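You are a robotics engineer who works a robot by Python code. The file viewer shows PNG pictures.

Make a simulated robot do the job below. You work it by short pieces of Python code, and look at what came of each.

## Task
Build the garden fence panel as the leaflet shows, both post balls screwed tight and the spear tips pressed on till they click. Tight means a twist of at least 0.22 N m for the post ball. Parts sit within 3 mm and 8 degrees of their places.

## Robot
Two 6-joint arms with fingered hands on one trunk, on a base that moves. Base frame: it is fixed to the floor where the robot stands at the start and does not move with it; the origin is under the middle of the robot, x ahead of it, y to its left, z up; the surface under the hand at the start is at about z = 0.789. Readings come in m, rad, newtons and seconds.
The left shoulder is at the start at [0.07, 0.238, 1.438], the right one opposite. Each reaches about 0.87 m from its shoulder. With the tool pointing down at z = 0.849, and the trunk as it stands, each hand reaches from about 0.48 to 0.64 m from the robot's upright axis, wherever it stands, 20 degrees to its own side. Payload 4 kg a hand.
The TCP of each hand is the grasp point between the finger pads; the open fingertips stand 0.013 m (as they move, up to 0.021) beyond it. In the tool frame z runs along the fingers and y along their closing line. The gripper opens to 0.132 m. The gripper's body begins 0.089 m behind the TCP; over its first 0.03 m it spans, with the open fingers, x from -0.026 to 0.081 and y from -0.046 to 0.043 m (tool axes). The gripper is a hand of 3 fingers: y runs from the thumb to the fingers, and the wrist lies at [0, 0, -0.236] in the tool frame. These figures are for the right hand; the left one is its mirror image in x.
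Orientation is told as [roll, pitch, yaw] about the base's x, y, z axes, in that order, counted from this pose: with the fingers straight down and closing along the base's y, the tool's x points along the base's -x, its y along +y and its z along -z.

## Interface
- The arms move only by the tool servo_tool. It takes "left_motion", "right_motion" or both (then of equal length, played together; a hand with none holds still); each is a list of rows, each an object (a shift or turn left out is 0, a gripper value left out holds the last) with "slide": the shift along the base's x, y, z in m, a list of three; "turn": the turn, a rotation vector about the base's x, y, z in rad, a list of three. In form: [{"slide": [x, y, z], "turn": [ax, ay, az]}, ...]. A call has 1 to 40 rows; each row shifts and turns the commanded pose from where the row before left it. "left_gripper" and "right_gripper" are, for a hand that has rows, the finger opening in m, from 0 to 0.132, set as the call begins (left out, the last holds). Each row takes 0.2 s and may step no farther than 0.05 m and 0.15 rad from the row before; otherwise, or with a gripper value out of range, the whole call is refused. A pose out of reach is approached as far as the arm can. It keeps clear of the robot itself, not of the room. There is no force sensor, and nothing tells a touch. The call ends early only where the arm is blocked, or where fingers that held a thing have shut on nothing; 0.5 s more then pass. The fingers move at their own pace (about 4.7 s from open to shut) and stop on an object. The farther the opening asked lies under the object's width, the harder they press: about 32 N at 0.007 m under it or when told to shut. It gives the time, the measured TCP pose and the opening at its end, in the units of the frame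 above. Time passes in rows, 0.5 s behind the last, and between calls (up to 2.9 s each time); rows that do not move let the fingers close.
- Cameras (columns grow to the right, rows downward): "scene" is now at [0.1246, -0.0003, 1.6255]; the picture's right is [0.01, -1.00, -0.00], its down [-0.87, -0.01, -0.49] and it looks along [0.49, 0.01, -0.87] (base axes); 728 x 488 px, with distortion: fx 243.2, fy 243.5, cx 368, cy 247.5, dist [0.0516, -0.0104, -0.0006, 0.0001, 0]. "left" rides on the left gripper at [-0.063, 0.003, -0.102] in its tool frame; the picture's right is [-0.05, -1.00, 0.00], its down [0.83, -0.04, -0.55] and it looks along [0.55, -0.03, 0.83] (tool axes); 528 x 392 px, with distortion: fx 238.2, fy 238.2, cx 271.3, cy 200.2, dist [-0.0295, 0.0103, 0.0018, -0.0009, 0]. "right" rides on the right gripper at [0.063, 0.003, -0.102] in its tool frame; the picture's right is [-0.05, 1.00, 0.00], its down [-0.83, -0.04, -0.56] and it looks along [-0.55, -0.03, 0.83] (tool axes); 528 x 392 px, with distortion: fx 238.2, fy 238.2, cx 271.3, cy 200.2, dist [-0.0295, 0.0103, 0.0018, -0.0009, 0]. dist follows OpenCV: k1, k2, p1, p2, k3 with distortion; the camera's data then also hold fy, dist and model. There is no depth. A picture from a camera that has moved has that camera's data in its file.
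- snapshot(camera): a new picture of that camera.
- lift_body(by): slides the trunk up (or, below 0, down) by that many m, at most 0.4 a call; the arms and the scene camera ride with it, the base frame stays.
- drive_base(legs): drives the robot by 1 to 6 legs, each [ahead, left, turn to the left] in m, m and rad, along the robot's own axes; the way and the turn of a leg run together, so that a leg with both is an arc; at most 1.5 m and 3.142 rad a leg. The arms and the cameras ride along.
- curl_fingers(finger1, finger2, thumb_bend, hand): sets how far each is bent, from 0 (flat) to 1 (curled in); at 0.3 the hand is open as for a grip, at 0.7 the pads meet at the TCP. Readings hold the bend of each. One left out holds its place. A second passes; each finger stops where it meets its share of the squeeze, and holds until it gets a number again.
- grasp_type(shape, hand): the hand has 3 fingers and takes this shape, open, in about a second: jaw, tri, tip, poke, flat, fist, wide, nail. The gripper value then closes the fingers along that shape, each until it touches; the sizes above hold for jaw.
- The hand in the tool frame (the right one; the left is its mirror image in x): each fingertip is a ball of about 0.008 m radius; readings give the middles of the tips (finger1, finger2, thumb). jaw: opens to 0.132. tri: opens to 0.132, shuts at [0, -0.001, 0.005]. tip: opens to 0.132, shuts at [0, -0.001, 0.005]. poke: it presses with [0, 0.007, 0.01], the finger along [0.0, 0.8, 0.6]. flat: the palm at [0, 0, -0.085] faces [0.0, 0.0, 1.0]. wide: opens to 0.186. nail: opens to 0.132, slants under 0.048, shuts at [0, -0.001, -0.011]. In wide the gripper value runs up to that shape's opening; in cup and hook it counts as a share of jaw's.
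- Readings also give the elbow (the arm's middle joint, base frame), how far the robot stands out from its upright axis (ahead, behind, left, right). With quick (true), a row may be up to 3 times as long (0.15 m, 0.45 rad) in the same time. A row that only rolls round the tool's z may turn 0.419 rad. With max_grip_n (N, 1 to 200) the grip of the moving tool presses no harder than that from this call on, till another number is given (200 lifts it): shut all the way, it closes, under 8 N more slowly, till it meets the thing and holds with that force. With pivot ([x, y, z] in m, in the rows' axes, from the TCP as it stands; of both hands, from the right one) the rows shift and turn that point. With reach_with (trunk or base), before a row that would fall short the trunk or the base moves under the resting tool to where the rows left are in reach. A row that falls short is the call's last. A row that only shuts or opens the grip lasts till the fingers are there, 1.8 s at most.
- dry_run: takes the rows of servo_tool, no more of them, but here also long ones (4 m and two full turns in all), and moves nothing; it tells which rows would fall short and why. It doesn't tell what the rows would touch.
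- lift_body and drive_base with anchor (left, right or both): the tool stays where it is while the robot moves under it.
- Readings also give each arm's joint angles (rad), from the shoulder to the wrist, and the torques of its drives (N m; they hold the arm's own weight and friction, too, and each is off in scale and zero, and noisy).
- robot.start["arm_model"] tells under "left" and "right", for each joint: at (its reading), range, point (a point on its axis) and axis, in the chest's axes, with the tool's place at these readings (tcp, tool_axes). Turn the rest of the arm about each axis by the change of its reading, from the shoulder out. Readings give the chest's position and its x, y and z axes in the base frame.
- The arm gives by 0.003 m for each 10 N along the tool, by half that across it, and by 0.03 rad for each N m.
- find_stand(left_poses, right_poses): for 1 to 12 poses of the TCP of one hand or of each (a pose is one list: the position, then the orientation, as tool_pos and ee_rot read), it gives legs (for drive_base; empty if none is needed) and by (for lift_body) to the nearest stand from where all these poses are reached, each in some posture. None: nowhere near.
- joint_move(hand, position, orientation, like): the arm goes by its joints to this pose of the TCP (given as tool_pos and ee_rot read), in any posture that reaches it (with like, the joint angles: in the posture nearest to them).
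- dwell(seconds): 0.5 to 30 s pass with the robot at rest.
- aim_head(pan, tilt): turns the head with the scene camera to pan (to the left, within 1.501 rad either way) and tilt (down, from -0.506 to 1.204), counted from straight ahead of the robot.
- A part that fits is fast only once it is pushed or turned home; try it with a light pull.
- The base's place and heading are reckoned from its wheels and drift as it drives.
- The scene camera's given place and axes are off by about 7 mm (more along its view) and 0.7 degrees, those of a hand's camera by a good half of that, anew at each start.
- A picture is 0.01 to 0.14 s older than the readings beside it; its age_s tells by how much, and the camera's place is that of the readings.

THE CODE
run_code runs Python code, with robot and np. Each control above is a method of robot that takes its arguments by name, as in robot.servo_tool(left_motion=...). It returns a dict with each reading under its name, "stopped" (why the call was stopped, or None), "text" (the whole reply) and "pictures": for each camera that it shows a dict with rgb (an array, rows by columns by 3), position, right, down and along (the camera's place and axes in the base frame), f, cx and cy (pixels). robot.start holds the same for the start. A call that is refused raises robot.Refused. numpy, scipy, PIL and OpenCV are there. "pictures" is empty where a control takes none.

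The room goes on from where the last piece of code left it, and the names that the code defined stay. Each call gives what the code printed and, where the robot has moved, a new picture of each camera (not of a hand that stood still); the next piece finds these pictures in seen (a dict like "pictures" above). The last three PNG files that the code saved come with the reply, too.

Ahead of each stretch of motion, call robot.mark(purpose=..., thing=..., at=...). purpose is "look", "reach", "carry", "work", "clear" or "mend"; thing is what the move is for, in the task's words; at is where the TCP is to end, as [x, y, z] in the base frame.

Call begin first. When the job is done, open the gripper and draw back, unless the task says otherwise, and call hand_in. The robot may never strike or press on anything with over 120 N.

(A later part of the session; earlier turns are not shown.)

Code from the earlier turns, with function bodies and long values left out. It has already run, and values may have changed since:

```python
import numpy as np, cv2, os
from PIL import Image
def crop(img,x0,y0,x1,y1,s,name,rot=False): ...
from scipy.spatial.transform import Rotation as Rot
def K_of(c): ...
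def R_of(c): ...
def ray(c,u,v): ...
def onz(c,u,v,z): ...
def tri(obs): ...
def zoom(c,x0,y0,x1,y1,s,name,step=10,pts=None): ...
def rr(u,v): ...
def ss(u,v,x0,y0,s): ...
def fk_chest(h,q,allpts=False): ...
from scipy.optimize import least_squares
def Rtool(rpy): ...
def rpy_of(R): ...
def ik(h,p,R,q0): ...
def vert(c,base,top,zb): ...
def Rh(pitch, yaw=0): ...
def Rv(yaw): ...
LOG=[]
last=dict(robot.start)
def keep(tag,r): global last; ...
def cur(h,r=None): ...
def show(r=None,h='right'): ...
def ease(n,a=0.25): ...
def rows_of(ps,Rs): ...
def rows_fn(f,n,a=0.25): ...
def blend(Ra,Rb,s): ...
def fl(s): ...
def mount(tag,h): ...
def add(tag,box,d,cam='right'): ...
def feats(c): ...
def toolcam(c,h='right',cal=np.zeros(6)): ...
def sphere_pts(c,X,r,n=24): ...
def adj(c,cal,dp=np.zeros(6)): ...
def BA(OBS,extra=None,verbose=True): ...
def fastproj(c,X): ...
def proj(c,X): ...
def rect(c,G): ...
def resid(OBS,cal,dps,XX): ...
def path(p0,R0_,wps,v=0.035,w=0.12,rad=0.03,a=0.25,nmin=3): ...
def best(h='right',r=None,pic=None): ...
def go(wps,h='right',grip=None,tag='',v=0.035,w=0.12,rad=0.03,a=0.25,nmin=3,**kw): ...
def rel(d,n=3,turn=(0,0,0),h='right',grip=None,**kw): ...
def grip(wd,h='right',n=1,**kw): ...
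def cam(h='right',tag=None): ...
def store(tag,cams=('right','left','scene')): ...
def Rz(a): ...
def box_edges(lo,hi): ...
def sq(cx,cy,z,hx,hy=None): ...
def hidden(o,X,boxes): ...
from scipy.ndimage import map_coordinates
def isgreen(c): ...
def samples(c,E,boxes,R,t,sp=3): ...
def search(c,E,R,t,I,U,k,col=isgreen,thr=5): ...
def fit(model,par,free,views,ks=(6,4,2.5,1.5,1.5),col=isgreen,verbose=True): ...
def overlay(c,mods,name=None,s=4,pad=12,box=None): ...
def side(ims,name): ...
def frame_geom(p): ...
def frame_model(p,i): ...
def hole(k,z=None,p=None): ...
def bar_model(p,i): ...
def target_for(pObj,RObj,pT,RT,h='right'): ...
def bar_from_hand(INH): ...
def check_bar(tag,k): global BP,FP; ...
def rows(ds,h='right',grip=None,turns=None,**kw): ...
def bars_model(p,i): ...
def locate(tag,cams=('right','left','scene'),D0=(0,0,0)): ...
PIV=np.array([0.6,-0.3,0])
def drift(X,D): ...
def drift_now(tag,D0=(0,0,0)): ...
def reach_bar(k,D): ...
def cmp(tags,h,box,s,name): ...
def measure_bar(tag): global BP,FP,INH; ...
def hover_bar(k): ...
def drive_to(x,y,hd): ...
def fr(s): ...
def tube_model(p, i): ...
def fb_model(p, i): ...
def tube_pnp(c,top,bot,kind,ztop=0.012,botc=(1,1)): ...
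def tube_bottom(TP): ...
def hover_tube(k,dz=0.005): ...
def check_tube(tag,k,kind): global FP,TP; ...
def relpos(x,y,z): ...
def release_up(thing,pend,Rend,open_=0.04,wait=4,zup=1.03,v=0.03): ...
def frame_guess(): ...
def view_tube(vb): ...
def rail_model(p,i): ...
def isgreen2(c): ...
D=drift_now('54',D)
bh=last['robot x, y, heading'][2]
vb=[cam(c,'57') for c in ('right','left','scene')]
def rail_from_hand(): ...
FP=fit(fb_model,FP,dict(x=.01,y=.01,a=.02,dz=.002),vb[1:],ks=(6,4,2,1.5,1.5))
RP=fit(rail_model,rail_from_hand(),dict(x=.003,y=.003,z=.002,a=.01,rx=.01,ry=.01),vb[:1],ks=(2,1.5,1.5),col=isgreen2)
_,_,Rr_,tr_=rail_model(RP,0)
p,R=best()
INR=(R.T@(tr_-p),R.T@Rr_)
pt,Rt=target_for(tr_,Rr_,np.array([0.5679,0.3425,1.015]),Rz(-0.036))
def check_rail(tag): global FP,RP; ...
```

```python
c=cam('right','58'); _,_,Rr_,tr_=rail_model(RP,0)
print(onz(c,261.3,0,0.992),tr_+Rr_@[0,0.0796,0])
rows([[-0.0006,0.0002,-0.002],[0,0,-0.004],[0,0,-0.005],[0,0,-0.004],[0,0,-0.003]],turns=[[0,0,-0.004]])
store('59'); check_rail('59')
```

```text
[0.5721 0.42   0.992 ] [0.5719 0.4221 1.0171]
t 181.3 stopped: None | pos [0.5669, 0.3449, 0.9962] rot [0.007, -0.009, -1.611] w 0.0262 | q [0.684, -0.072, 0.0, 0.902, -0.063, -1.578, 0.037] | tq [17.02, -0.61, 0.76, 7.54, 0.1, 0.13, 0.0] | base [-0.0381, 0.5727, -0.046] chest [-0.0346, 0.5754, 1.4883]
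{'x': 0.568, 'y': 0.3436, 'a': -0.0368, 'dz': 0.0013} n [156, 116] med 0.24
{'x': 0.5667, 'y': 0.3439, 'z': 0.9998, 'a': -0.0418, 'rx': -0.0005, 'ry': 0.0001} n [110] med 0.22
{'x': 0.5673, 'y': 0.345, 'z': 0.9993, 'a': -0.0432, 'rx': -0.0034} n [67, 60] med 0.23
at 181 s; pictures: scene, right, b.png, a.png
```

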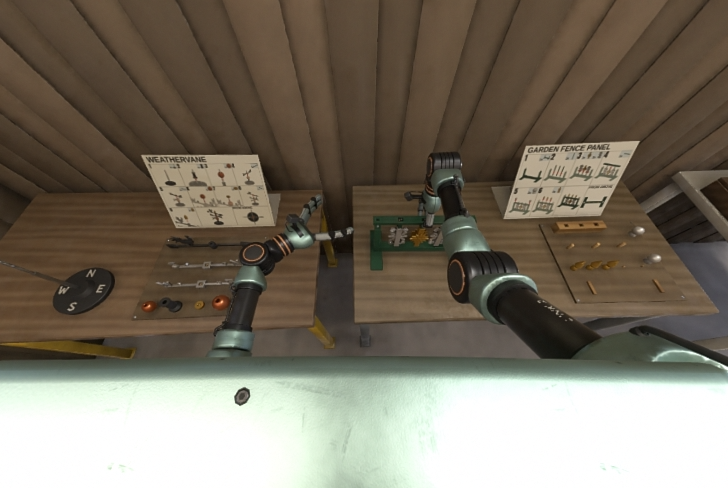

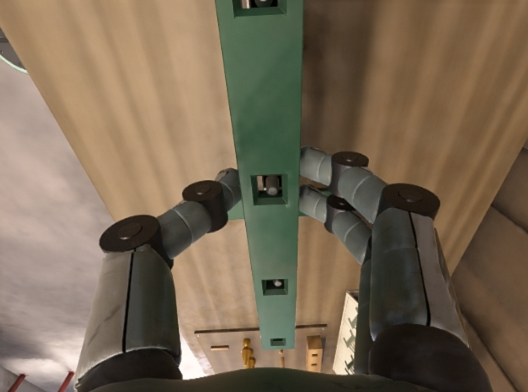

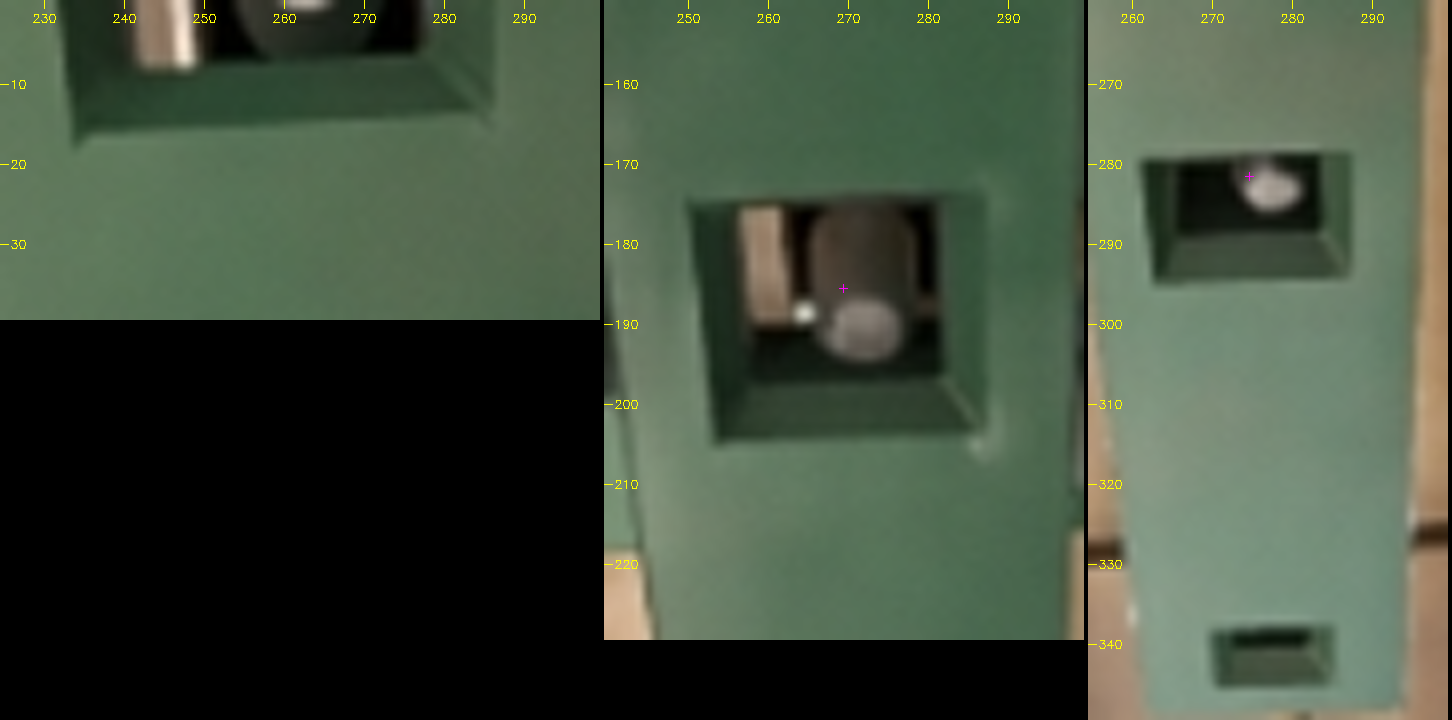

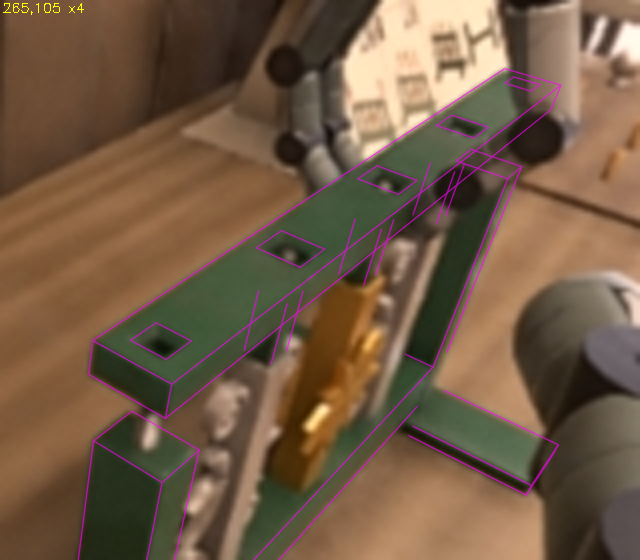

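```python
c=cam('right','59'); _,_,Rr_,tr_=rail_model(RP,0)
for k,q in ((1,(262.7,-4.5)),(0,(272.2,190.7)),(-1,(277.4,283.3))): print(onz(c,*q,0.9965)-(tr_+Rr_@[0,k*0.0796,0]))
rows([[0.0008,-0.001,-0.001],[0.0004,-0.0005,-0.001]]+[[0,0,-0.003]]*6,turns=[[0,0,0.002]]*2)
store('60'); check_rail('60')
```

```text
[ 0.0012 -0.0033 -0.0033]
[ 0.0012 -0.0027 -0.0033]
[ 0.0019 -0.0009 -0.0034]
t 183.2 stopped: None | pos [0.5679, 0.3421, 0.9753] rot [0.009, -0.009, -1.611] w 0.0262 | q [0.702, -0.065, 0.0, 0.81, -0.058, -1.501, 0.038] | tq [16.31, -1.05, 0.65, 7.65, 0.33, -0.05, -0.01] | base [-0.0381, 0.5727, -0.046] chest [-0.0345, 0.5748, 1.4883]
{'x': 0.568, 'y': 0.3435, 'a': -0.0376, 'dz': 0.0013} n [159, 124] med 0.24
{'x': 0.5689, 'y': 0.3413, 'z': 0.9795, 'a': -0.0327, 'rx': 0.0036, 'ry': -0.0035} n [103] med 0.25
{'x': 0.569, 'y': 0.3422, 'z': 0.9786, 'a': -0.0367, 'rx': -0.0023} n [73, 57] med 0.19
at 183 s; pictures: scene, right, b.png, a.png
```

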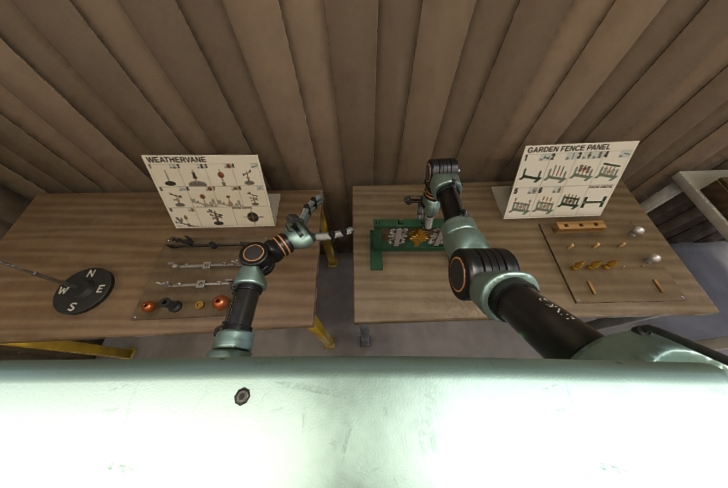

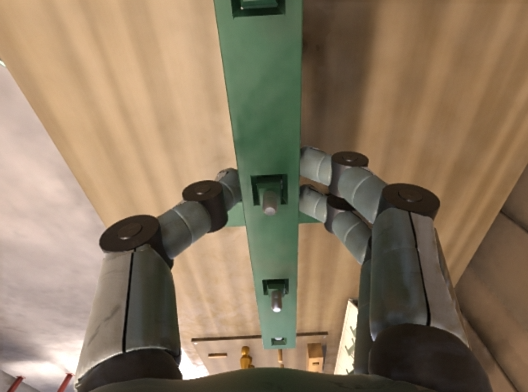

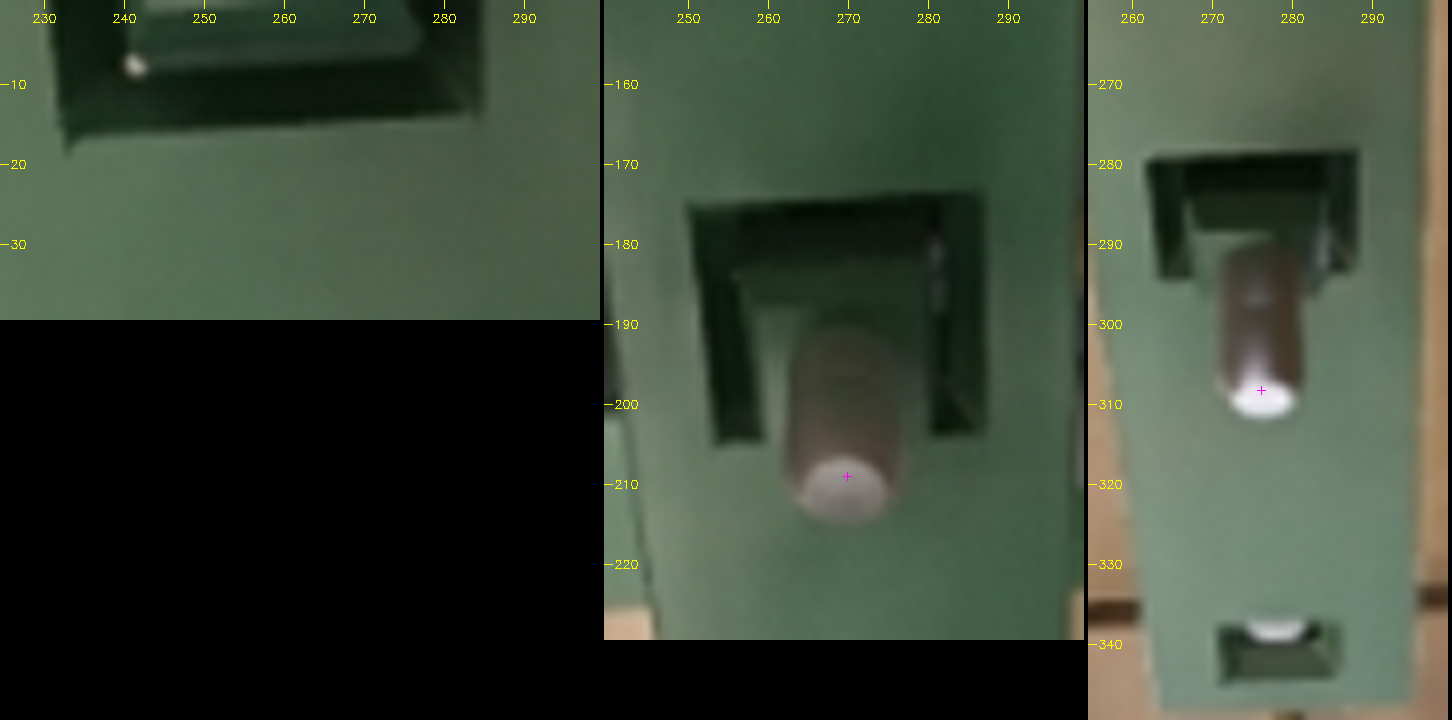

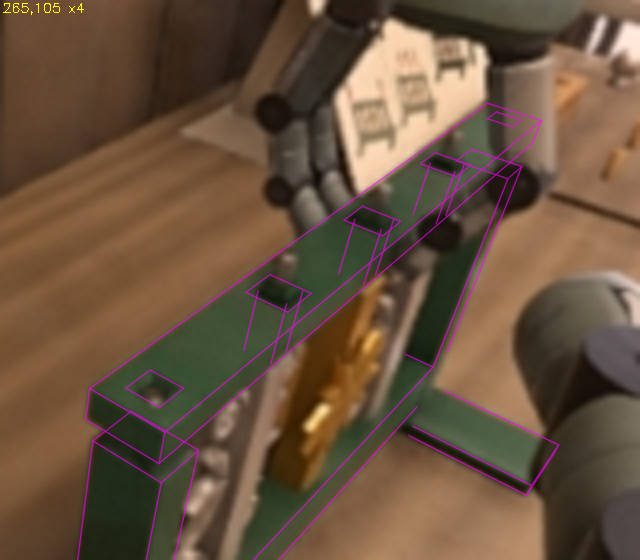

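```python
rows([[0,0,-0.003]]*3+[[0,0,-0.002]]*2)
store('61'); check_rail('61'); os.remove('b.png'); cmp(('61',),'left',(265,105,425,245),5,'a.png')
```

```text
t 184.4 stopped: None | pos [0.5677, 0.3424, 0.964] rot [0.008, -0.008, -1.613] w 0.0262 | q [0.712, -0.065, 0.0, 0.754, -0.058, -1.456, 0.042] | tq [15.83, -2.63, 0.72, 6.45, 0.74, 0.02, 0.02] | base [-0.0381, 0.5727, -0.046] chest [-0.0347, 0.5743, 1.4875]
{'x': 0.568, 'y': 0.3436, 'a': -0.0367, 'dz': 0.0013} n [160, 120] med 0.28
{'x': 0.5689, 'y': 0.3419, 'z': 0.9672, 'a': -0.0395, 'rx': 0.0016, 'ry': 0.0044} n [93] med 0.23
{'x': 0.5684, 'y': 0.3423, 'z': 0.9676, 'a': -0.0421, 'rx': -0.0025} n [64, 57] med 0.2
at 184 s; pictures: scene, right, a.png
```

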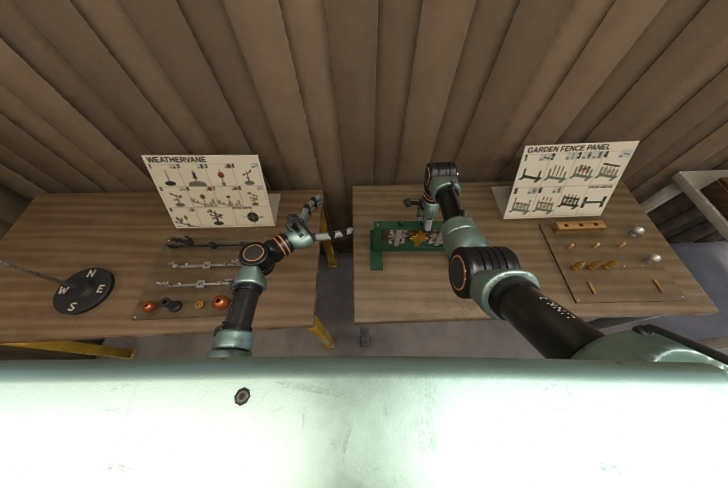

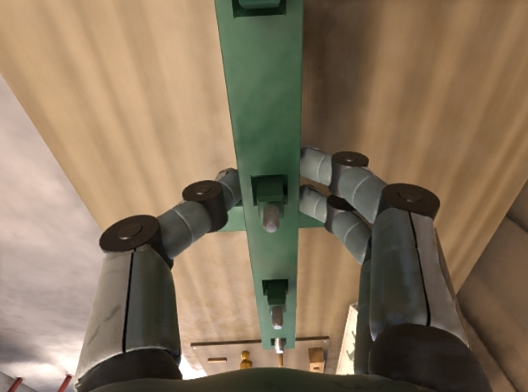

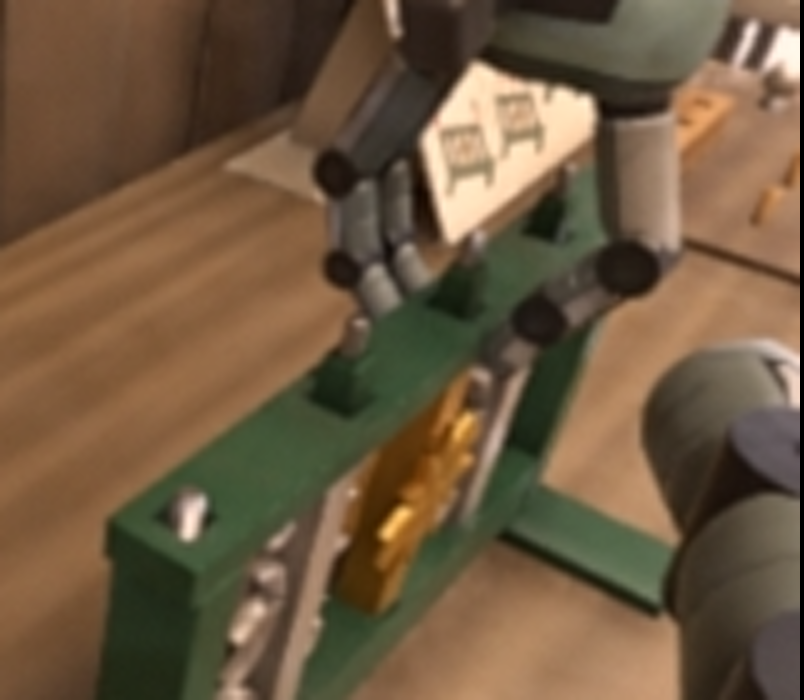

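```python
def sph_fit(views,X0,r0,ks=(3,2,1.5),mask=None,fixr=False,z=None,verbose=True):
    x=np.r_[X0,r0]
    for k in ks:
        D_=[]
        for c in views:
            px=sphere_pts(c,x[:3],x[3],48); ce=proj(c,x[:3])[0]; n=px-ce; n/=np.linalg.norm(n,axis=1)[:,None]
            s=np.arange(-k-1,k+1.01,0.25); Q=px[:,None]+s[None,:,None]*n[:,None]; img=c['rgb'].astype(float)
            pr=np.stack([map_coordinates(img[...,j],[Q[...,1],Q[...,0]],order=3,mode='nearest') for j in range(3)],-1)
            ch=pr/pr.sum(-1,keepdims=True); ft_=np.concatenate([ch*700,np.log(pr.sum(-1,keepdims=True))*40],-1)
            g=np.zeros(pr.shape[:2]); g[:,2:-2]=np.linalg.norm(ft_[:,4:]-ft_[:,:-4],axis=-1); j=g.argmax(1); ok=(g.max(1)>4)&(j>2)&(j<len(s)-3)
            q=(px+s[j][:,None]*n)[ok]; D_.append((c['position'],np.array([ray(c,*a)[1] for a in q]).reshape(-1,3)))
        def f(y):
            r=[(np.linalg.norm(np.cross(y[:3]-o,d),axis=1)-y[3])/np.linalg.norm(y[:3]-o)*238/0.5 for o,d in D_]
            r.append([(y[3]-r0)/(1e-5 if fixr else 0.003)]); r.append((y[:3]-X0)/0.02)
            if z is not None: r.append([(y[2]-z)/0.0002])
            return np.concatenate(r)
        s_=least_squares(f,x,loss='cauchy',x_scale=0.001); x=s_.x
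    if verbose: print('sphere',x,np.median(abs(s_.fun))*0.5)
    return x
def undrift(X,D): return (np.array(X)-PIV-[D[0],D[1],0])@Rz(D[2])+PIV
D24=np.array([-0.012,-0.0113,-0.0205])
c=cam('right','25'); A=onz(c,235.3,295,0.815); B=onz(c,312.3,297,0.815)
xa=sph_fit([cam('right','25'),cam('right','26')],A,0.017,z=0.815); xb=sph_fit([cam('right','25'),cam('right','26'),cam('left','24')],B,0.017)
print(undrift(xa[:3],D24),undrift(xb[:3],D24))
x0=sph_fit([cam('right','0'),cam('scene','2'),cam('right','5')],undrift(xa[:3],D24),0.017)
c=cam('right','56'); zoom(c,355,65,455,140,6,'t1.png'); zoom(c,455,250,528,325,6,'t2.png'); zoom(cam('right','55'),385,80,525,180,5,'t3.png'); 
side([np.array(Image.open('t%d.png'%i)) for i in (1,2,3)],'a.png'); [os.remove('t%d.png'%i) for i in (1,2,3)]
zoom(cam('right','13'),100,140,215,175,10,'b.png')
```

```text
sphere [ 0.4969 -0.547   0.815   0.0173] 0.19736613958557378
sphere [ 0.6225 -0.5654  0.8097  0.0172] 0.37972544630905214
[ 0.5138 -0.5375  0.815 ] [ 0.6397 -0.5534  0.8097]
sphere [ 0.5129 -0.5358  0.8153  0.0168] 0.23105306598785
at 184 s; pictures: a.png, b.png
```

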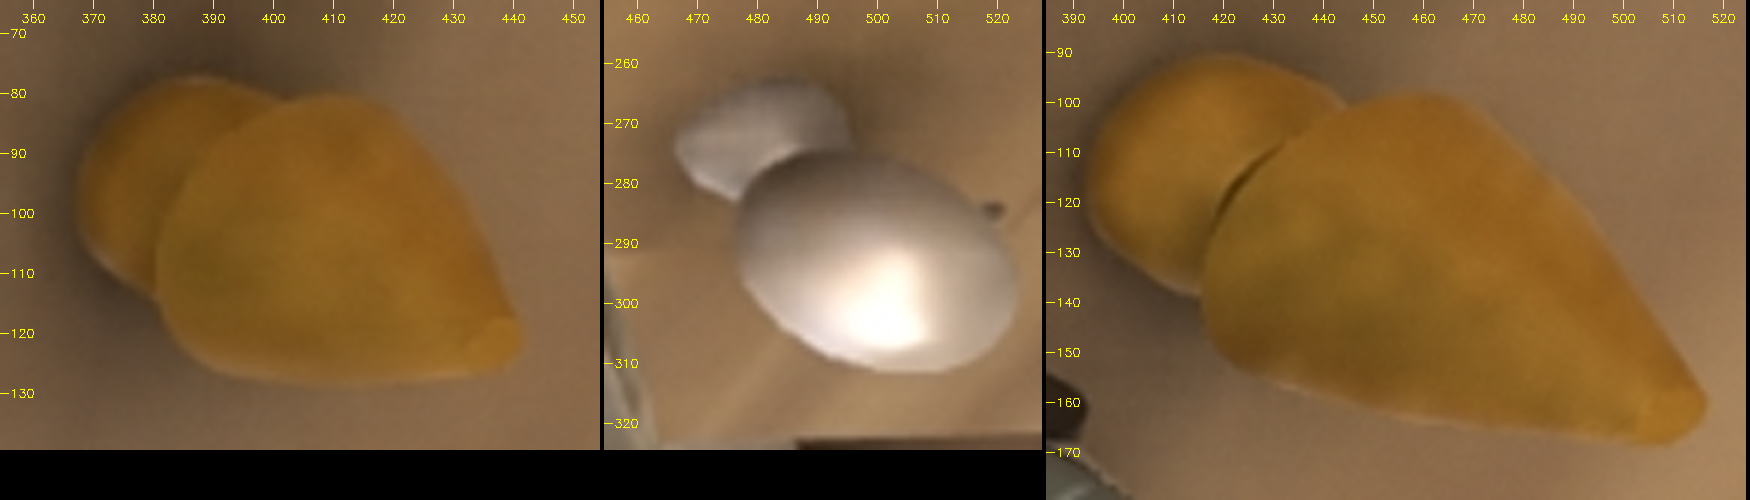

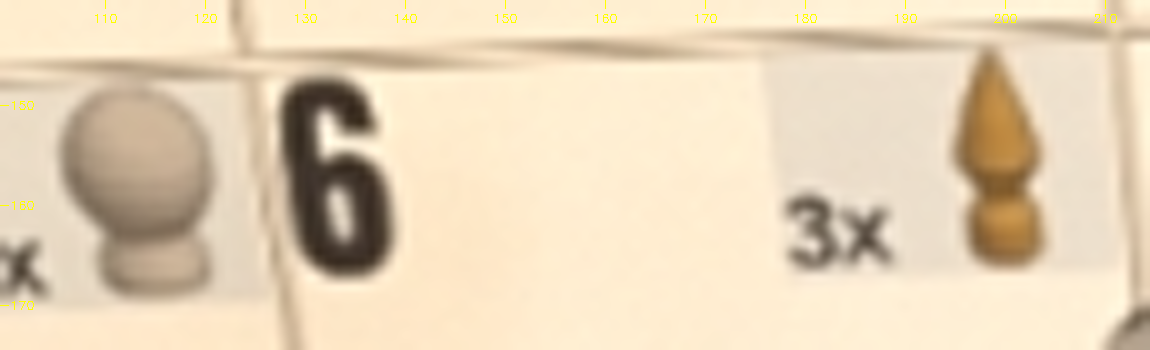

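```python
BALLA=np.array([0.513,-0.536,0.815]); BALLB=np.array([0.638,-0.548,0.815])
release_up('top rail',relpos(0.52,-0.29,1.035),Rv(-0.8),open_=0.055,wait=5)
store('62')
vb=[cam(c,'62') for c in ('right','left','scene')]
RPa=fit(rail_model,dict(RP,t=0.0132),dict(x=.003,y=.003,z=.002,a=.01,rx=.01),vb,ks=(2,1.5,1.5),col=isgreen2)
cmp(('62',),'left',(235,115,425,340),4,'b.png')
assert abs(RPa['z']-0.967)<0.003 and abs(RPa['rx'])<0.012
robot.mark(purpose='reach',thing='first post ball',at=[0.485,-0.557,0.82])
drive_to(-0.01,-0.23,-0.045)
store('63'); D=drift_now('63',D)
xa=sph_fit([cam('right','63')],drift(BALLA,D),0.017,fixr=True,z=0.815); print(drift(BALLA,D))
```

```text
t 189.1 stopped: None | pos [0.4673, 0.2599, 1.034] rot [-0.001, 0.0, -0.797] w 0.0547 | q [0.36, 0.145, 0.0, 1.529, 0.141, -1.888, -0.829] | tq [11.22, 2.48, 0.77, 6.26, 0.09, 0.03, 0.04] | base [-0.0381, 0.5727, -0.046] chest [-0.0347, 0.5743, 1.4874]
{'x': 0.5687, 'y': 0.3427, 'z': 0.9677, 'a': -0.039, 'rx': -0.0001} n [66, 71, 53] med 0.25
t 193.3 stopped: None | pos [0.4952, -0.5553, 1.0341] rot [0.0, 0.002, -0.788] w 0.0547 | q [0.361, 0.143, 0.0, 1.527, 0.141, -1.888, -0.831] | tq [11.23, 2.24, 0.56, 6.18, 0.21, 0.0, 0.02] | base [-0.014, -0.2414, -0.038] chest [-0.0107, -0.2443, 1.4872]
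drift [-0.0308 -0.0311 -0.043 ] [36] 0.0889287804236858
drift [-0.0302 -0.0287 -0.0483] [53] 0.07547138477497128
sphere [ 0.4713 -0.5599  0.815   0.017 ] 0.2241118081832787
[ 0.4717 -0.5619  0.815 ]
at 193 s; pictures: scene, right, left, b.png
```

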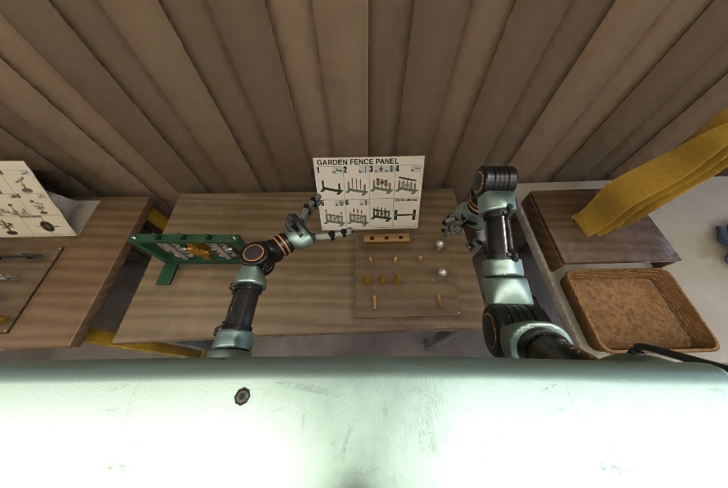

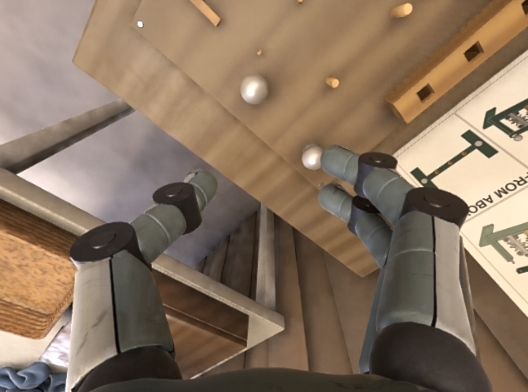

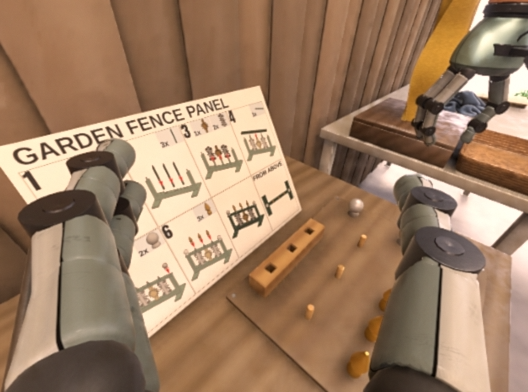

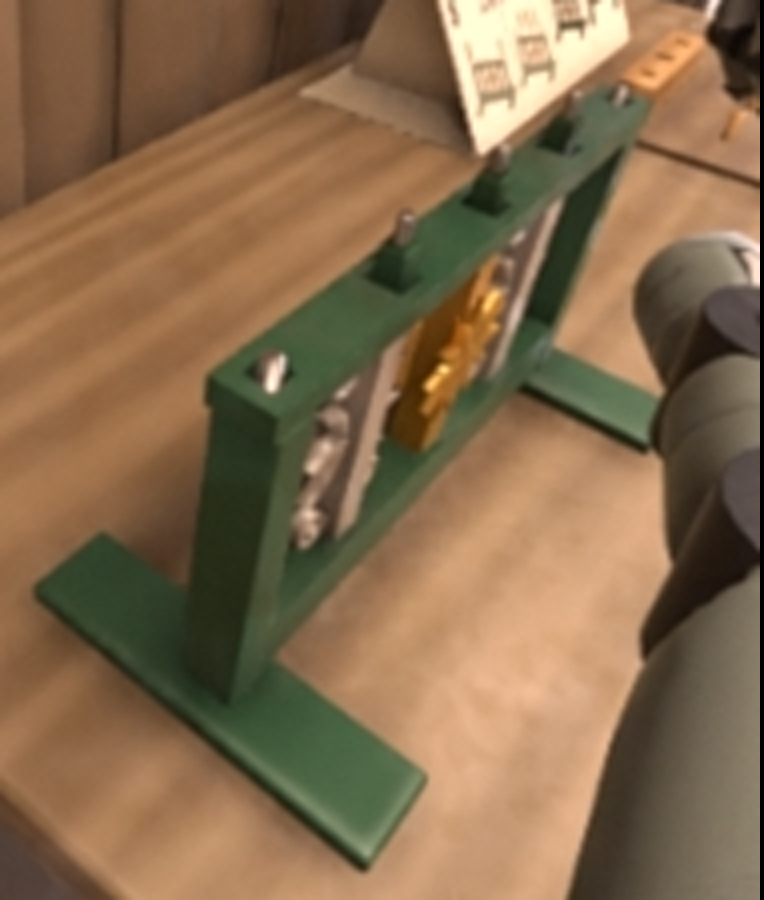

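```python
Rg=Rv(0.2); pg=np.array([0.4714,-0.5606,0.8185])-0.001*Rg[:,1]
go([(pg+[0,0,0.05],Rg),(pg,Rg)],v=0.028,w=0.13,a=0.3)
store('64'); c=cam('right','64'); p,R=best(); print(p)
xa=sph_fit([c],np.array([0.4714,-0.5606,0.815]),0.017,ks=(5,3,2,1.5),fixr=True); print(R.T@(xa[:3]-p))
xa=sph_fit([c,cam('right','63')],xa[:3],0.017); print(R.T@(xa[:3]-p))
zoom(c,180,120,360,240,4,'a.png',pts=sphere_pts(c,xa[:3],xa[3]))
```

```text
t 196.2 stopped: None | pos [0.4722, -0.5569, 0.8192] rot [-0.001, -0.007, 0.195] w 0.0547 | q [0.375, 0.106, 0.0, 0.81, 0.108, -1.183, -1.887] | tq [10.43, 1.96, 0.6, 5.82, 0.09, 0.12, 0.03] | base [-0.014, -0.2409, -0.038] chest [-0.0107, -0.2427, 1.4875]
[ 0.4714 -0.5569  0.8186]
sphere [ 0.4707 -0.5599  0.8148  0.017 ] 0.004489639952290347
[ 0.0013 -0.0028  0.0038]
sphere [ 0.4713 -0.5597  0.8151  0.0173] 0.13180679570096845
[ 0.0007 -0.0027  0.0035]
at 196 s; pictures: scene, right, a.png
```

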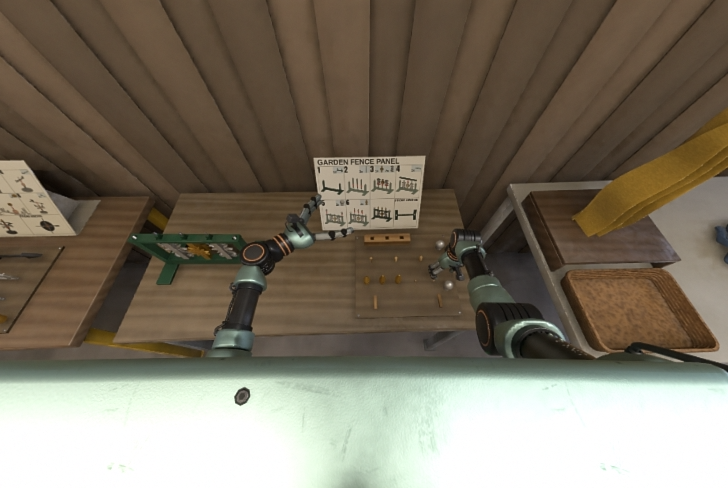

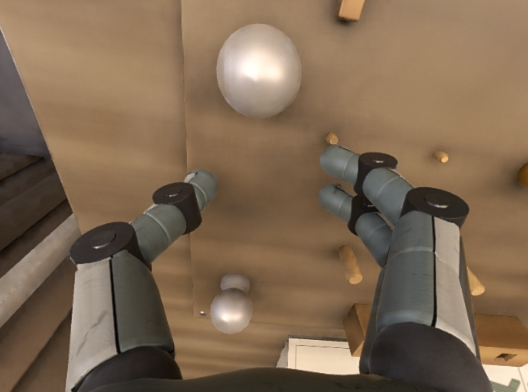

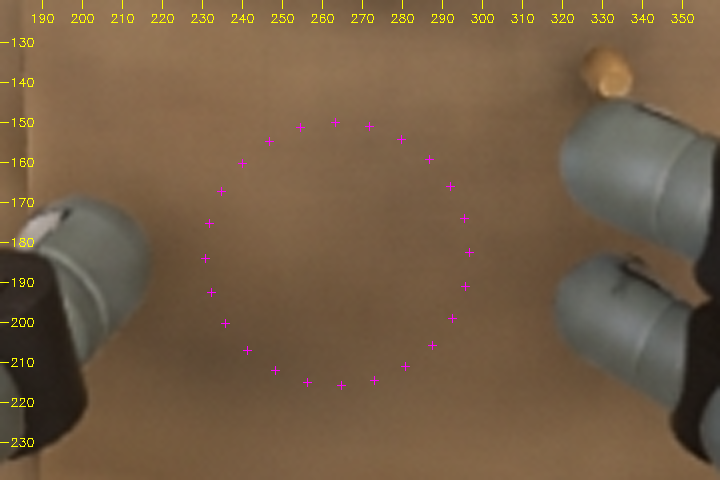

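```python
store('65'); c=cam('right','65')
xa=sph_fit([c],onz(c,259,71,0.815),0.017,ks=(6,3,2,1.5),fixr=True); print(R.T@(xa[:3]-p))
print(sph_fit([cam('right','64')],xa[:3],0.017,fixr=True))
xb=sph_fit([c],onz(c,231,310,0.815),0.017,ks=(6,3,2,1.5),fixr=True,z=0.815); print(drift(BALLB,D))
zoom(c,190,0,340,140,4,'a.png',pts=sphere_pts(c,xa[:3],xa[3]))
cmp(('63','64','65'),'scene',(415,235,475,315),8,'b.png')
print(LOG[-1][1]['text'][-700:])
```

```text
sphere [ 0.4202 -0.5687  0.8165  0.017 ] 0.03788368123866148
[ 0.0526 -0.0016  0.0018]
sphere [ 0.4202 -0.5687  0.8165  0.017 ] 0.011606274054134226
[ 0.4202 -0.5687  0.8165  0.017 ]
sphere [ 0.5919 -0.5698  0.816   0.017 ] 0.1857152800863839
[ 0.596  -0.5797  0.815 ]

right_width: 0.0547
right_shape: jaw
right_bend: [0.54, 0.53, 0.53]
right_fingertips: [[0.0123, 0.0351, 0.005], [-0.0116, 0.0348, 0.0045], [0.0001, -0.037, 0.0041]]
right_joint angles: [0.375, 0.106, 0.0, 0.81, 0.108, -1.183, -1.887]
right_joint torques: [10.43, 1.96, 0.6, 5.82, 0.09, 0.12, 0.03]
right_elbow: [0.1904, -0.5196, 1.2012]
right joints allow a turn about the tool's z of: [4.887, -1.047]
trunk travel left (down, up): [-0.933, 0.007]
robot x, y, heading: [-0.014, -0.2409, -0.038]
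stands out: [0.627, 0.248, 0.325, 0.369]
chest position: [-0.0107, -0.2427, 1.4875]
chest axes: [[0.9992, -0.0409, -0.0022], [0.0409, 0.9992, 0.0001], [0.0022, -0.0002, 1.0]]
head pan, tilt: [0.01, 1.058]
at 196 s; pictures: a.png, b.png
```

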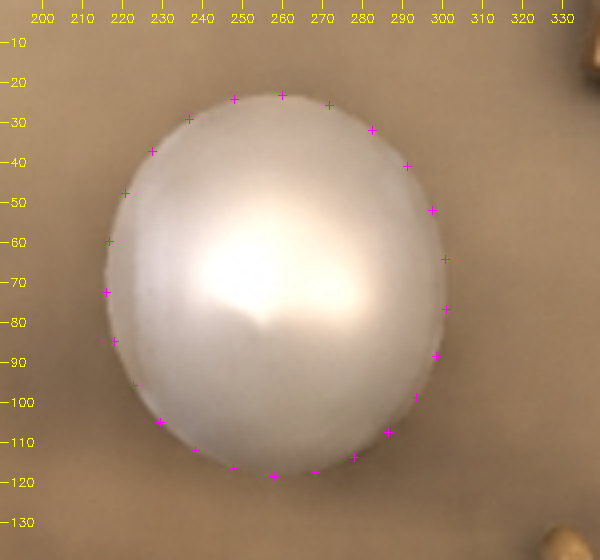

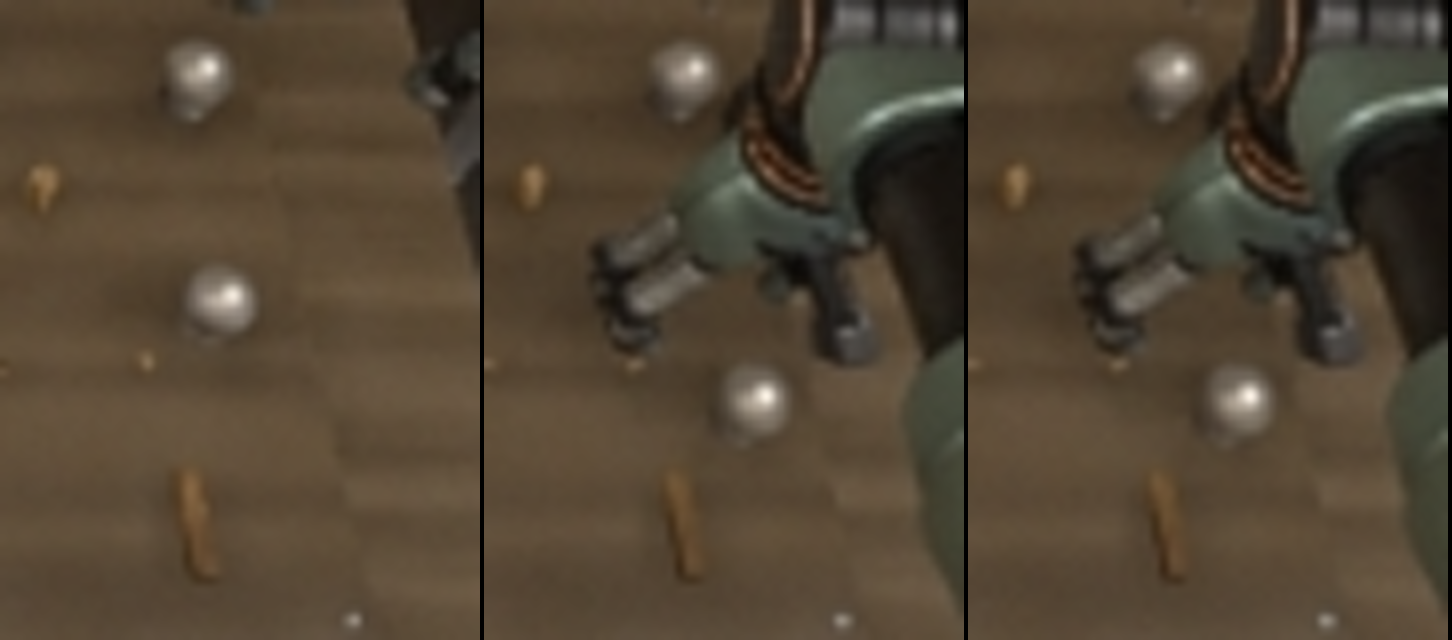

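```python
Rg=Rv(0.2); pg=np.array([0.4202,-0.5687,0.8195])-0.0008*Rg[:,1]
robot.mark(purpose='reach',thing='first post ball',at=pg.tolist())
go([((p+pg)/2+[0.01,0,0.014],Rg),(pg,Rg)],v=0.012)
store('66'); c=cam('right','66'); p,R=best(); print(p)
xa=sph_fit([c],xa[:3],0.017,ks=(5,3,2,1.5),fixr=True); print(R.T@(xa[:3]-p))
xa=sph_fit([c,cam('right','65')],xa[:3],0.017); print(R.T@(xa[:3]-p))
zoom(c,180,120,360,240,3,'a.png',pts=sphere_pts(c,xa[:3],xa[3]))
```

```text
t 198.1 stopped: None | pos [0.4194, -0.571, 0.8184] rot [0.002, 0.006, 0.203] w 0.0547 | q [0.18, 0.15, 0.0, 1.073, 0.157, -1.264, -1.89] | tq [8.5, 3.26, 0.78, 6.09, 0.1, -0.03, 0.01] | base [-0.014, -0.2409, -0.038] chest [-0.0108, -0.2428, 1.4875]
[ 0.4192 -0.5708  0.8185]
sphere [ 0.4193 -0.5698  0.8181  0.017 ] 0.20112924957216888
[-0.0004  0.0009  0.0003]
sphere [ 0.4202 -0.5696  0.8166  0.0173] 0.2672231872406931
[-0.0013  0.001   0.0019]
at 198 s; pictures: scene, right, a.png
```

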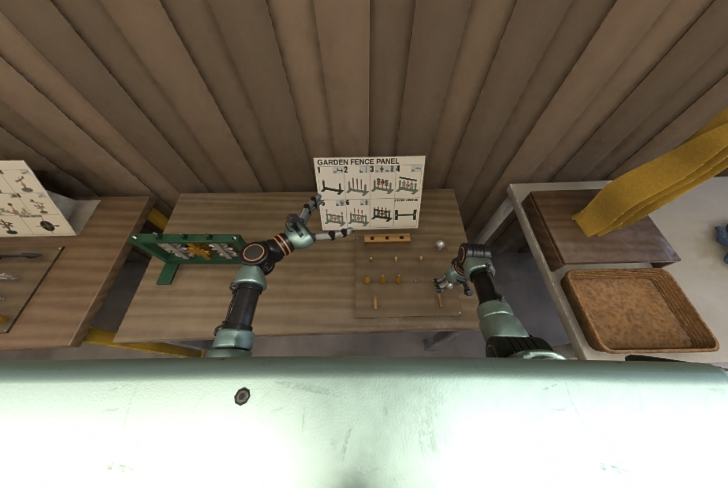

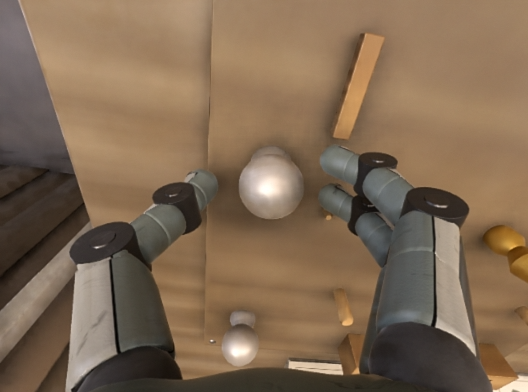

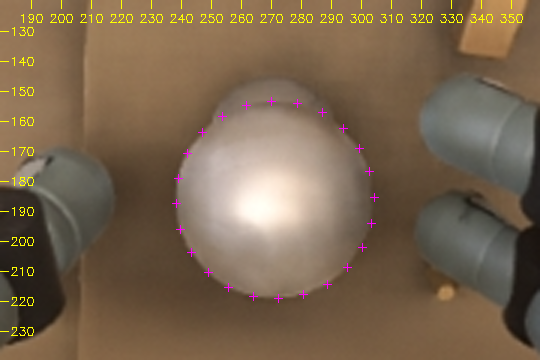

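```python
rows([[0.0005,0.0001,0.0008]]*2+[[0,0,0]]*5,grip=0.0,max_grip_n=15); print(last['right_fingertips'])
store('67'); c=cam('right','67'); p,R=best()
xa=sph_fit([c],xa[:3],0.0173,fixr=True); print(R.T@(xa[:3]-p))
cmp(('66','67'),'right',(205,130,335,235),4,'a.png')
```

```text
t 201.1 stopped: None | pos [0.4217, -0.5699, 0.8207] rot [0.002, 0.006, 0.203] w 0.0272 | q [0.182, 0.15, 0.0, 1.08, 0.155, -1.271, -1.89] | tq [8.79, 3.19, 0.71, 5.94, 0.07, 0.02, 0.0] | base [-0.014, -0.2409, -0.038] chest [-0.0109, -0.2429, 1.4875]
[[0.012, 0.0205, 0.0048], [-0.0121, 0.02, 0.0049], [0.0003, -0.0228, 0.0038]]
sphere [ 0.4214 -0.5698  0.8182  0.0173] 0.2511138001631879
[-0.0002  0.0006  0.0026]
at 201 s; pictures: scene, right, a.png
```

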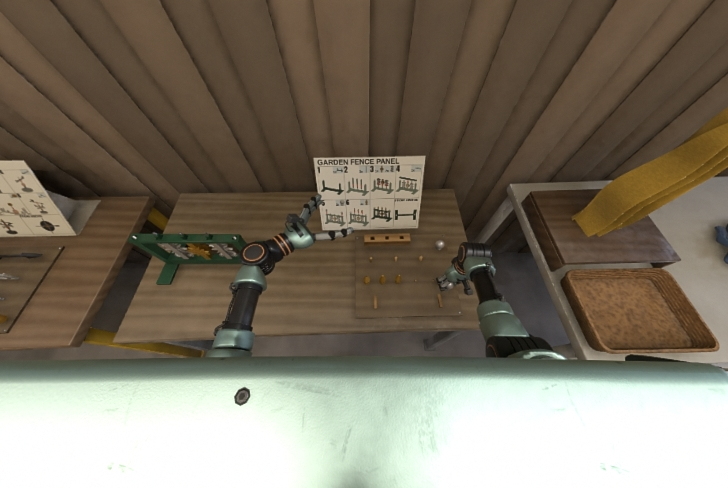

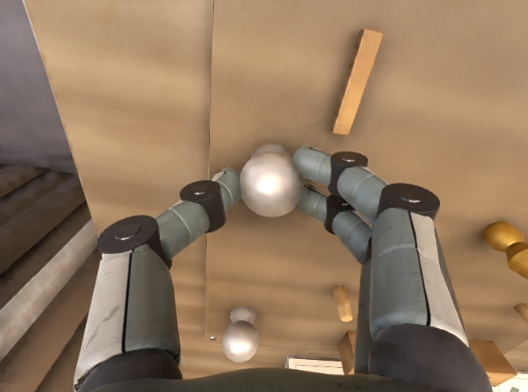

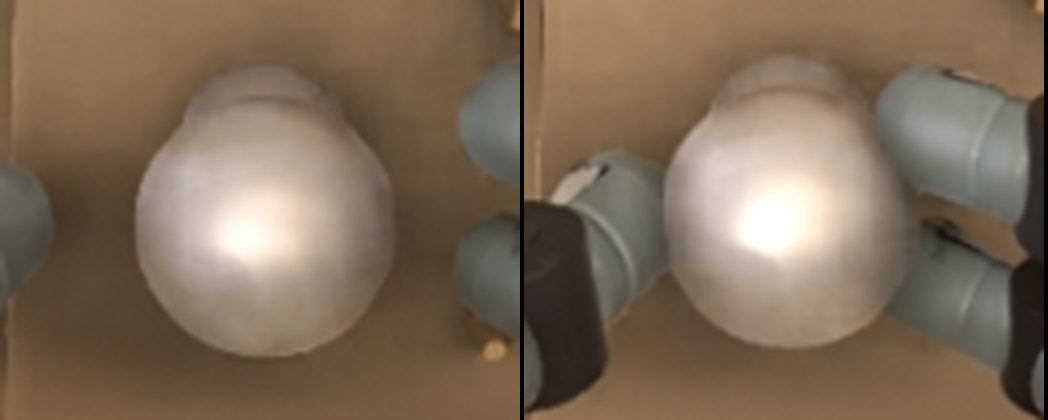

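```python
robot.mark(purpose='carry',thing='first post ball',at=[0.57,0.498,1.005])
bh=last['robot x, y, heading'][2]
go([(p+[0,0,0.05],R),(relpos(0.585,-0.2,1.06),Rv(1.28+bh))],v=0.032,w=0.14,rad=0.02)
store('68'); c=cam('right','68'); p,R=best()
xa=sph_fit([c],p+R@[0,0.0006,0.003],0.0173,fixr=True); print(R.T@(xa[:3]-p))
assert last['right_width']>0.022
drive_to(-0.025,0.695,-0.04)
store('69')
def full_model(p,i):
    E,B,R,t=frame_model(dict(p,holes=()),i)
    E=[e for e in E if not(e[0][2]==e[1][2]==p['zp'])]
    b=(np.array([-0.0148,-0.1747,p['zp']]),np.array([0.0148,0.1747,p['zp']+0.0133])); B.append(b); E+=box_edges(*b)
    for k in (-1,0,1): B.append((np.array([-.0095,-.0095+k*p['s'],p['zr']]),np.array([.0095,.0095+k*p['s'],0.949])))
    for k in p.get('oh',(-2,2)): E+=sq(0,k*0.0796,p['zp']+0.0133,0.0067)
    return E,B,R,t
vb=[cam(c,'69') for c in ('right','left','scene')]
frame_guess()
FP=fit(full_model,FP,dict(x=.01,y=.01,a=.02,dz=.002),vb,ks=(6,4,2,1.5,1.5),col=isgreen2)
Fr=fit(full_model,FP,dict(x=.003,y=.003,a=.01,dz=.001),vb[:1],ks=(2,1.5,1.5),col=isgreen2)
overlay(vb[0],[full_model(Fr,0)],'a.png',s=3,box=(150,0,380,260));
```

```text
t 204.2 stopped: None | pos [0.5632, -0.4643, 1.0603] rot [-0.001, 0.0, 1.237] w 0.0272 | q [0.588, -0.087, 0.0, 1.267, -0.075, -1.852, -2.822] | tq [13.6, -0.66, 0.76, 6.82, 0.1, 0.09, 0.05] | base [-0.014, -0.2409, -0.038] chest [-0.0111, -0.2413, 1.4876]
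sphere [ 0.5612 -0.4616  1.0545  0.0173] 0.3968294454663464
[-0.0018  0.0018  0.005 ]
t 209.3 stopped: None | pos [0.548, 0.4639, 1.0594] rot [0.0, -0.001, 1.23] w 0.0272 | q [0.59, -0.086, 0.0, 1.264, -0.073, -1.848, -2.82] | tq [14.19, -1.35, 0.71, 6.95, 0.17, -0.06, 0.01] | base [-0.0279, 0.6935, -0.048] chest [-0.0248, 0.6878, 1.4878]
{'x': 0.5576, 'y': 0.3371, 'a': -0.0431, 'dz': 0.0007} n [73, 154, 148] med 0.25
{'x': 0.558, 'y': 0.3355, 'a': -0.0416, 'dz': 0.0055} n [74] med 0.24
at 209 s; pictures: scene, right, left, a.png
```

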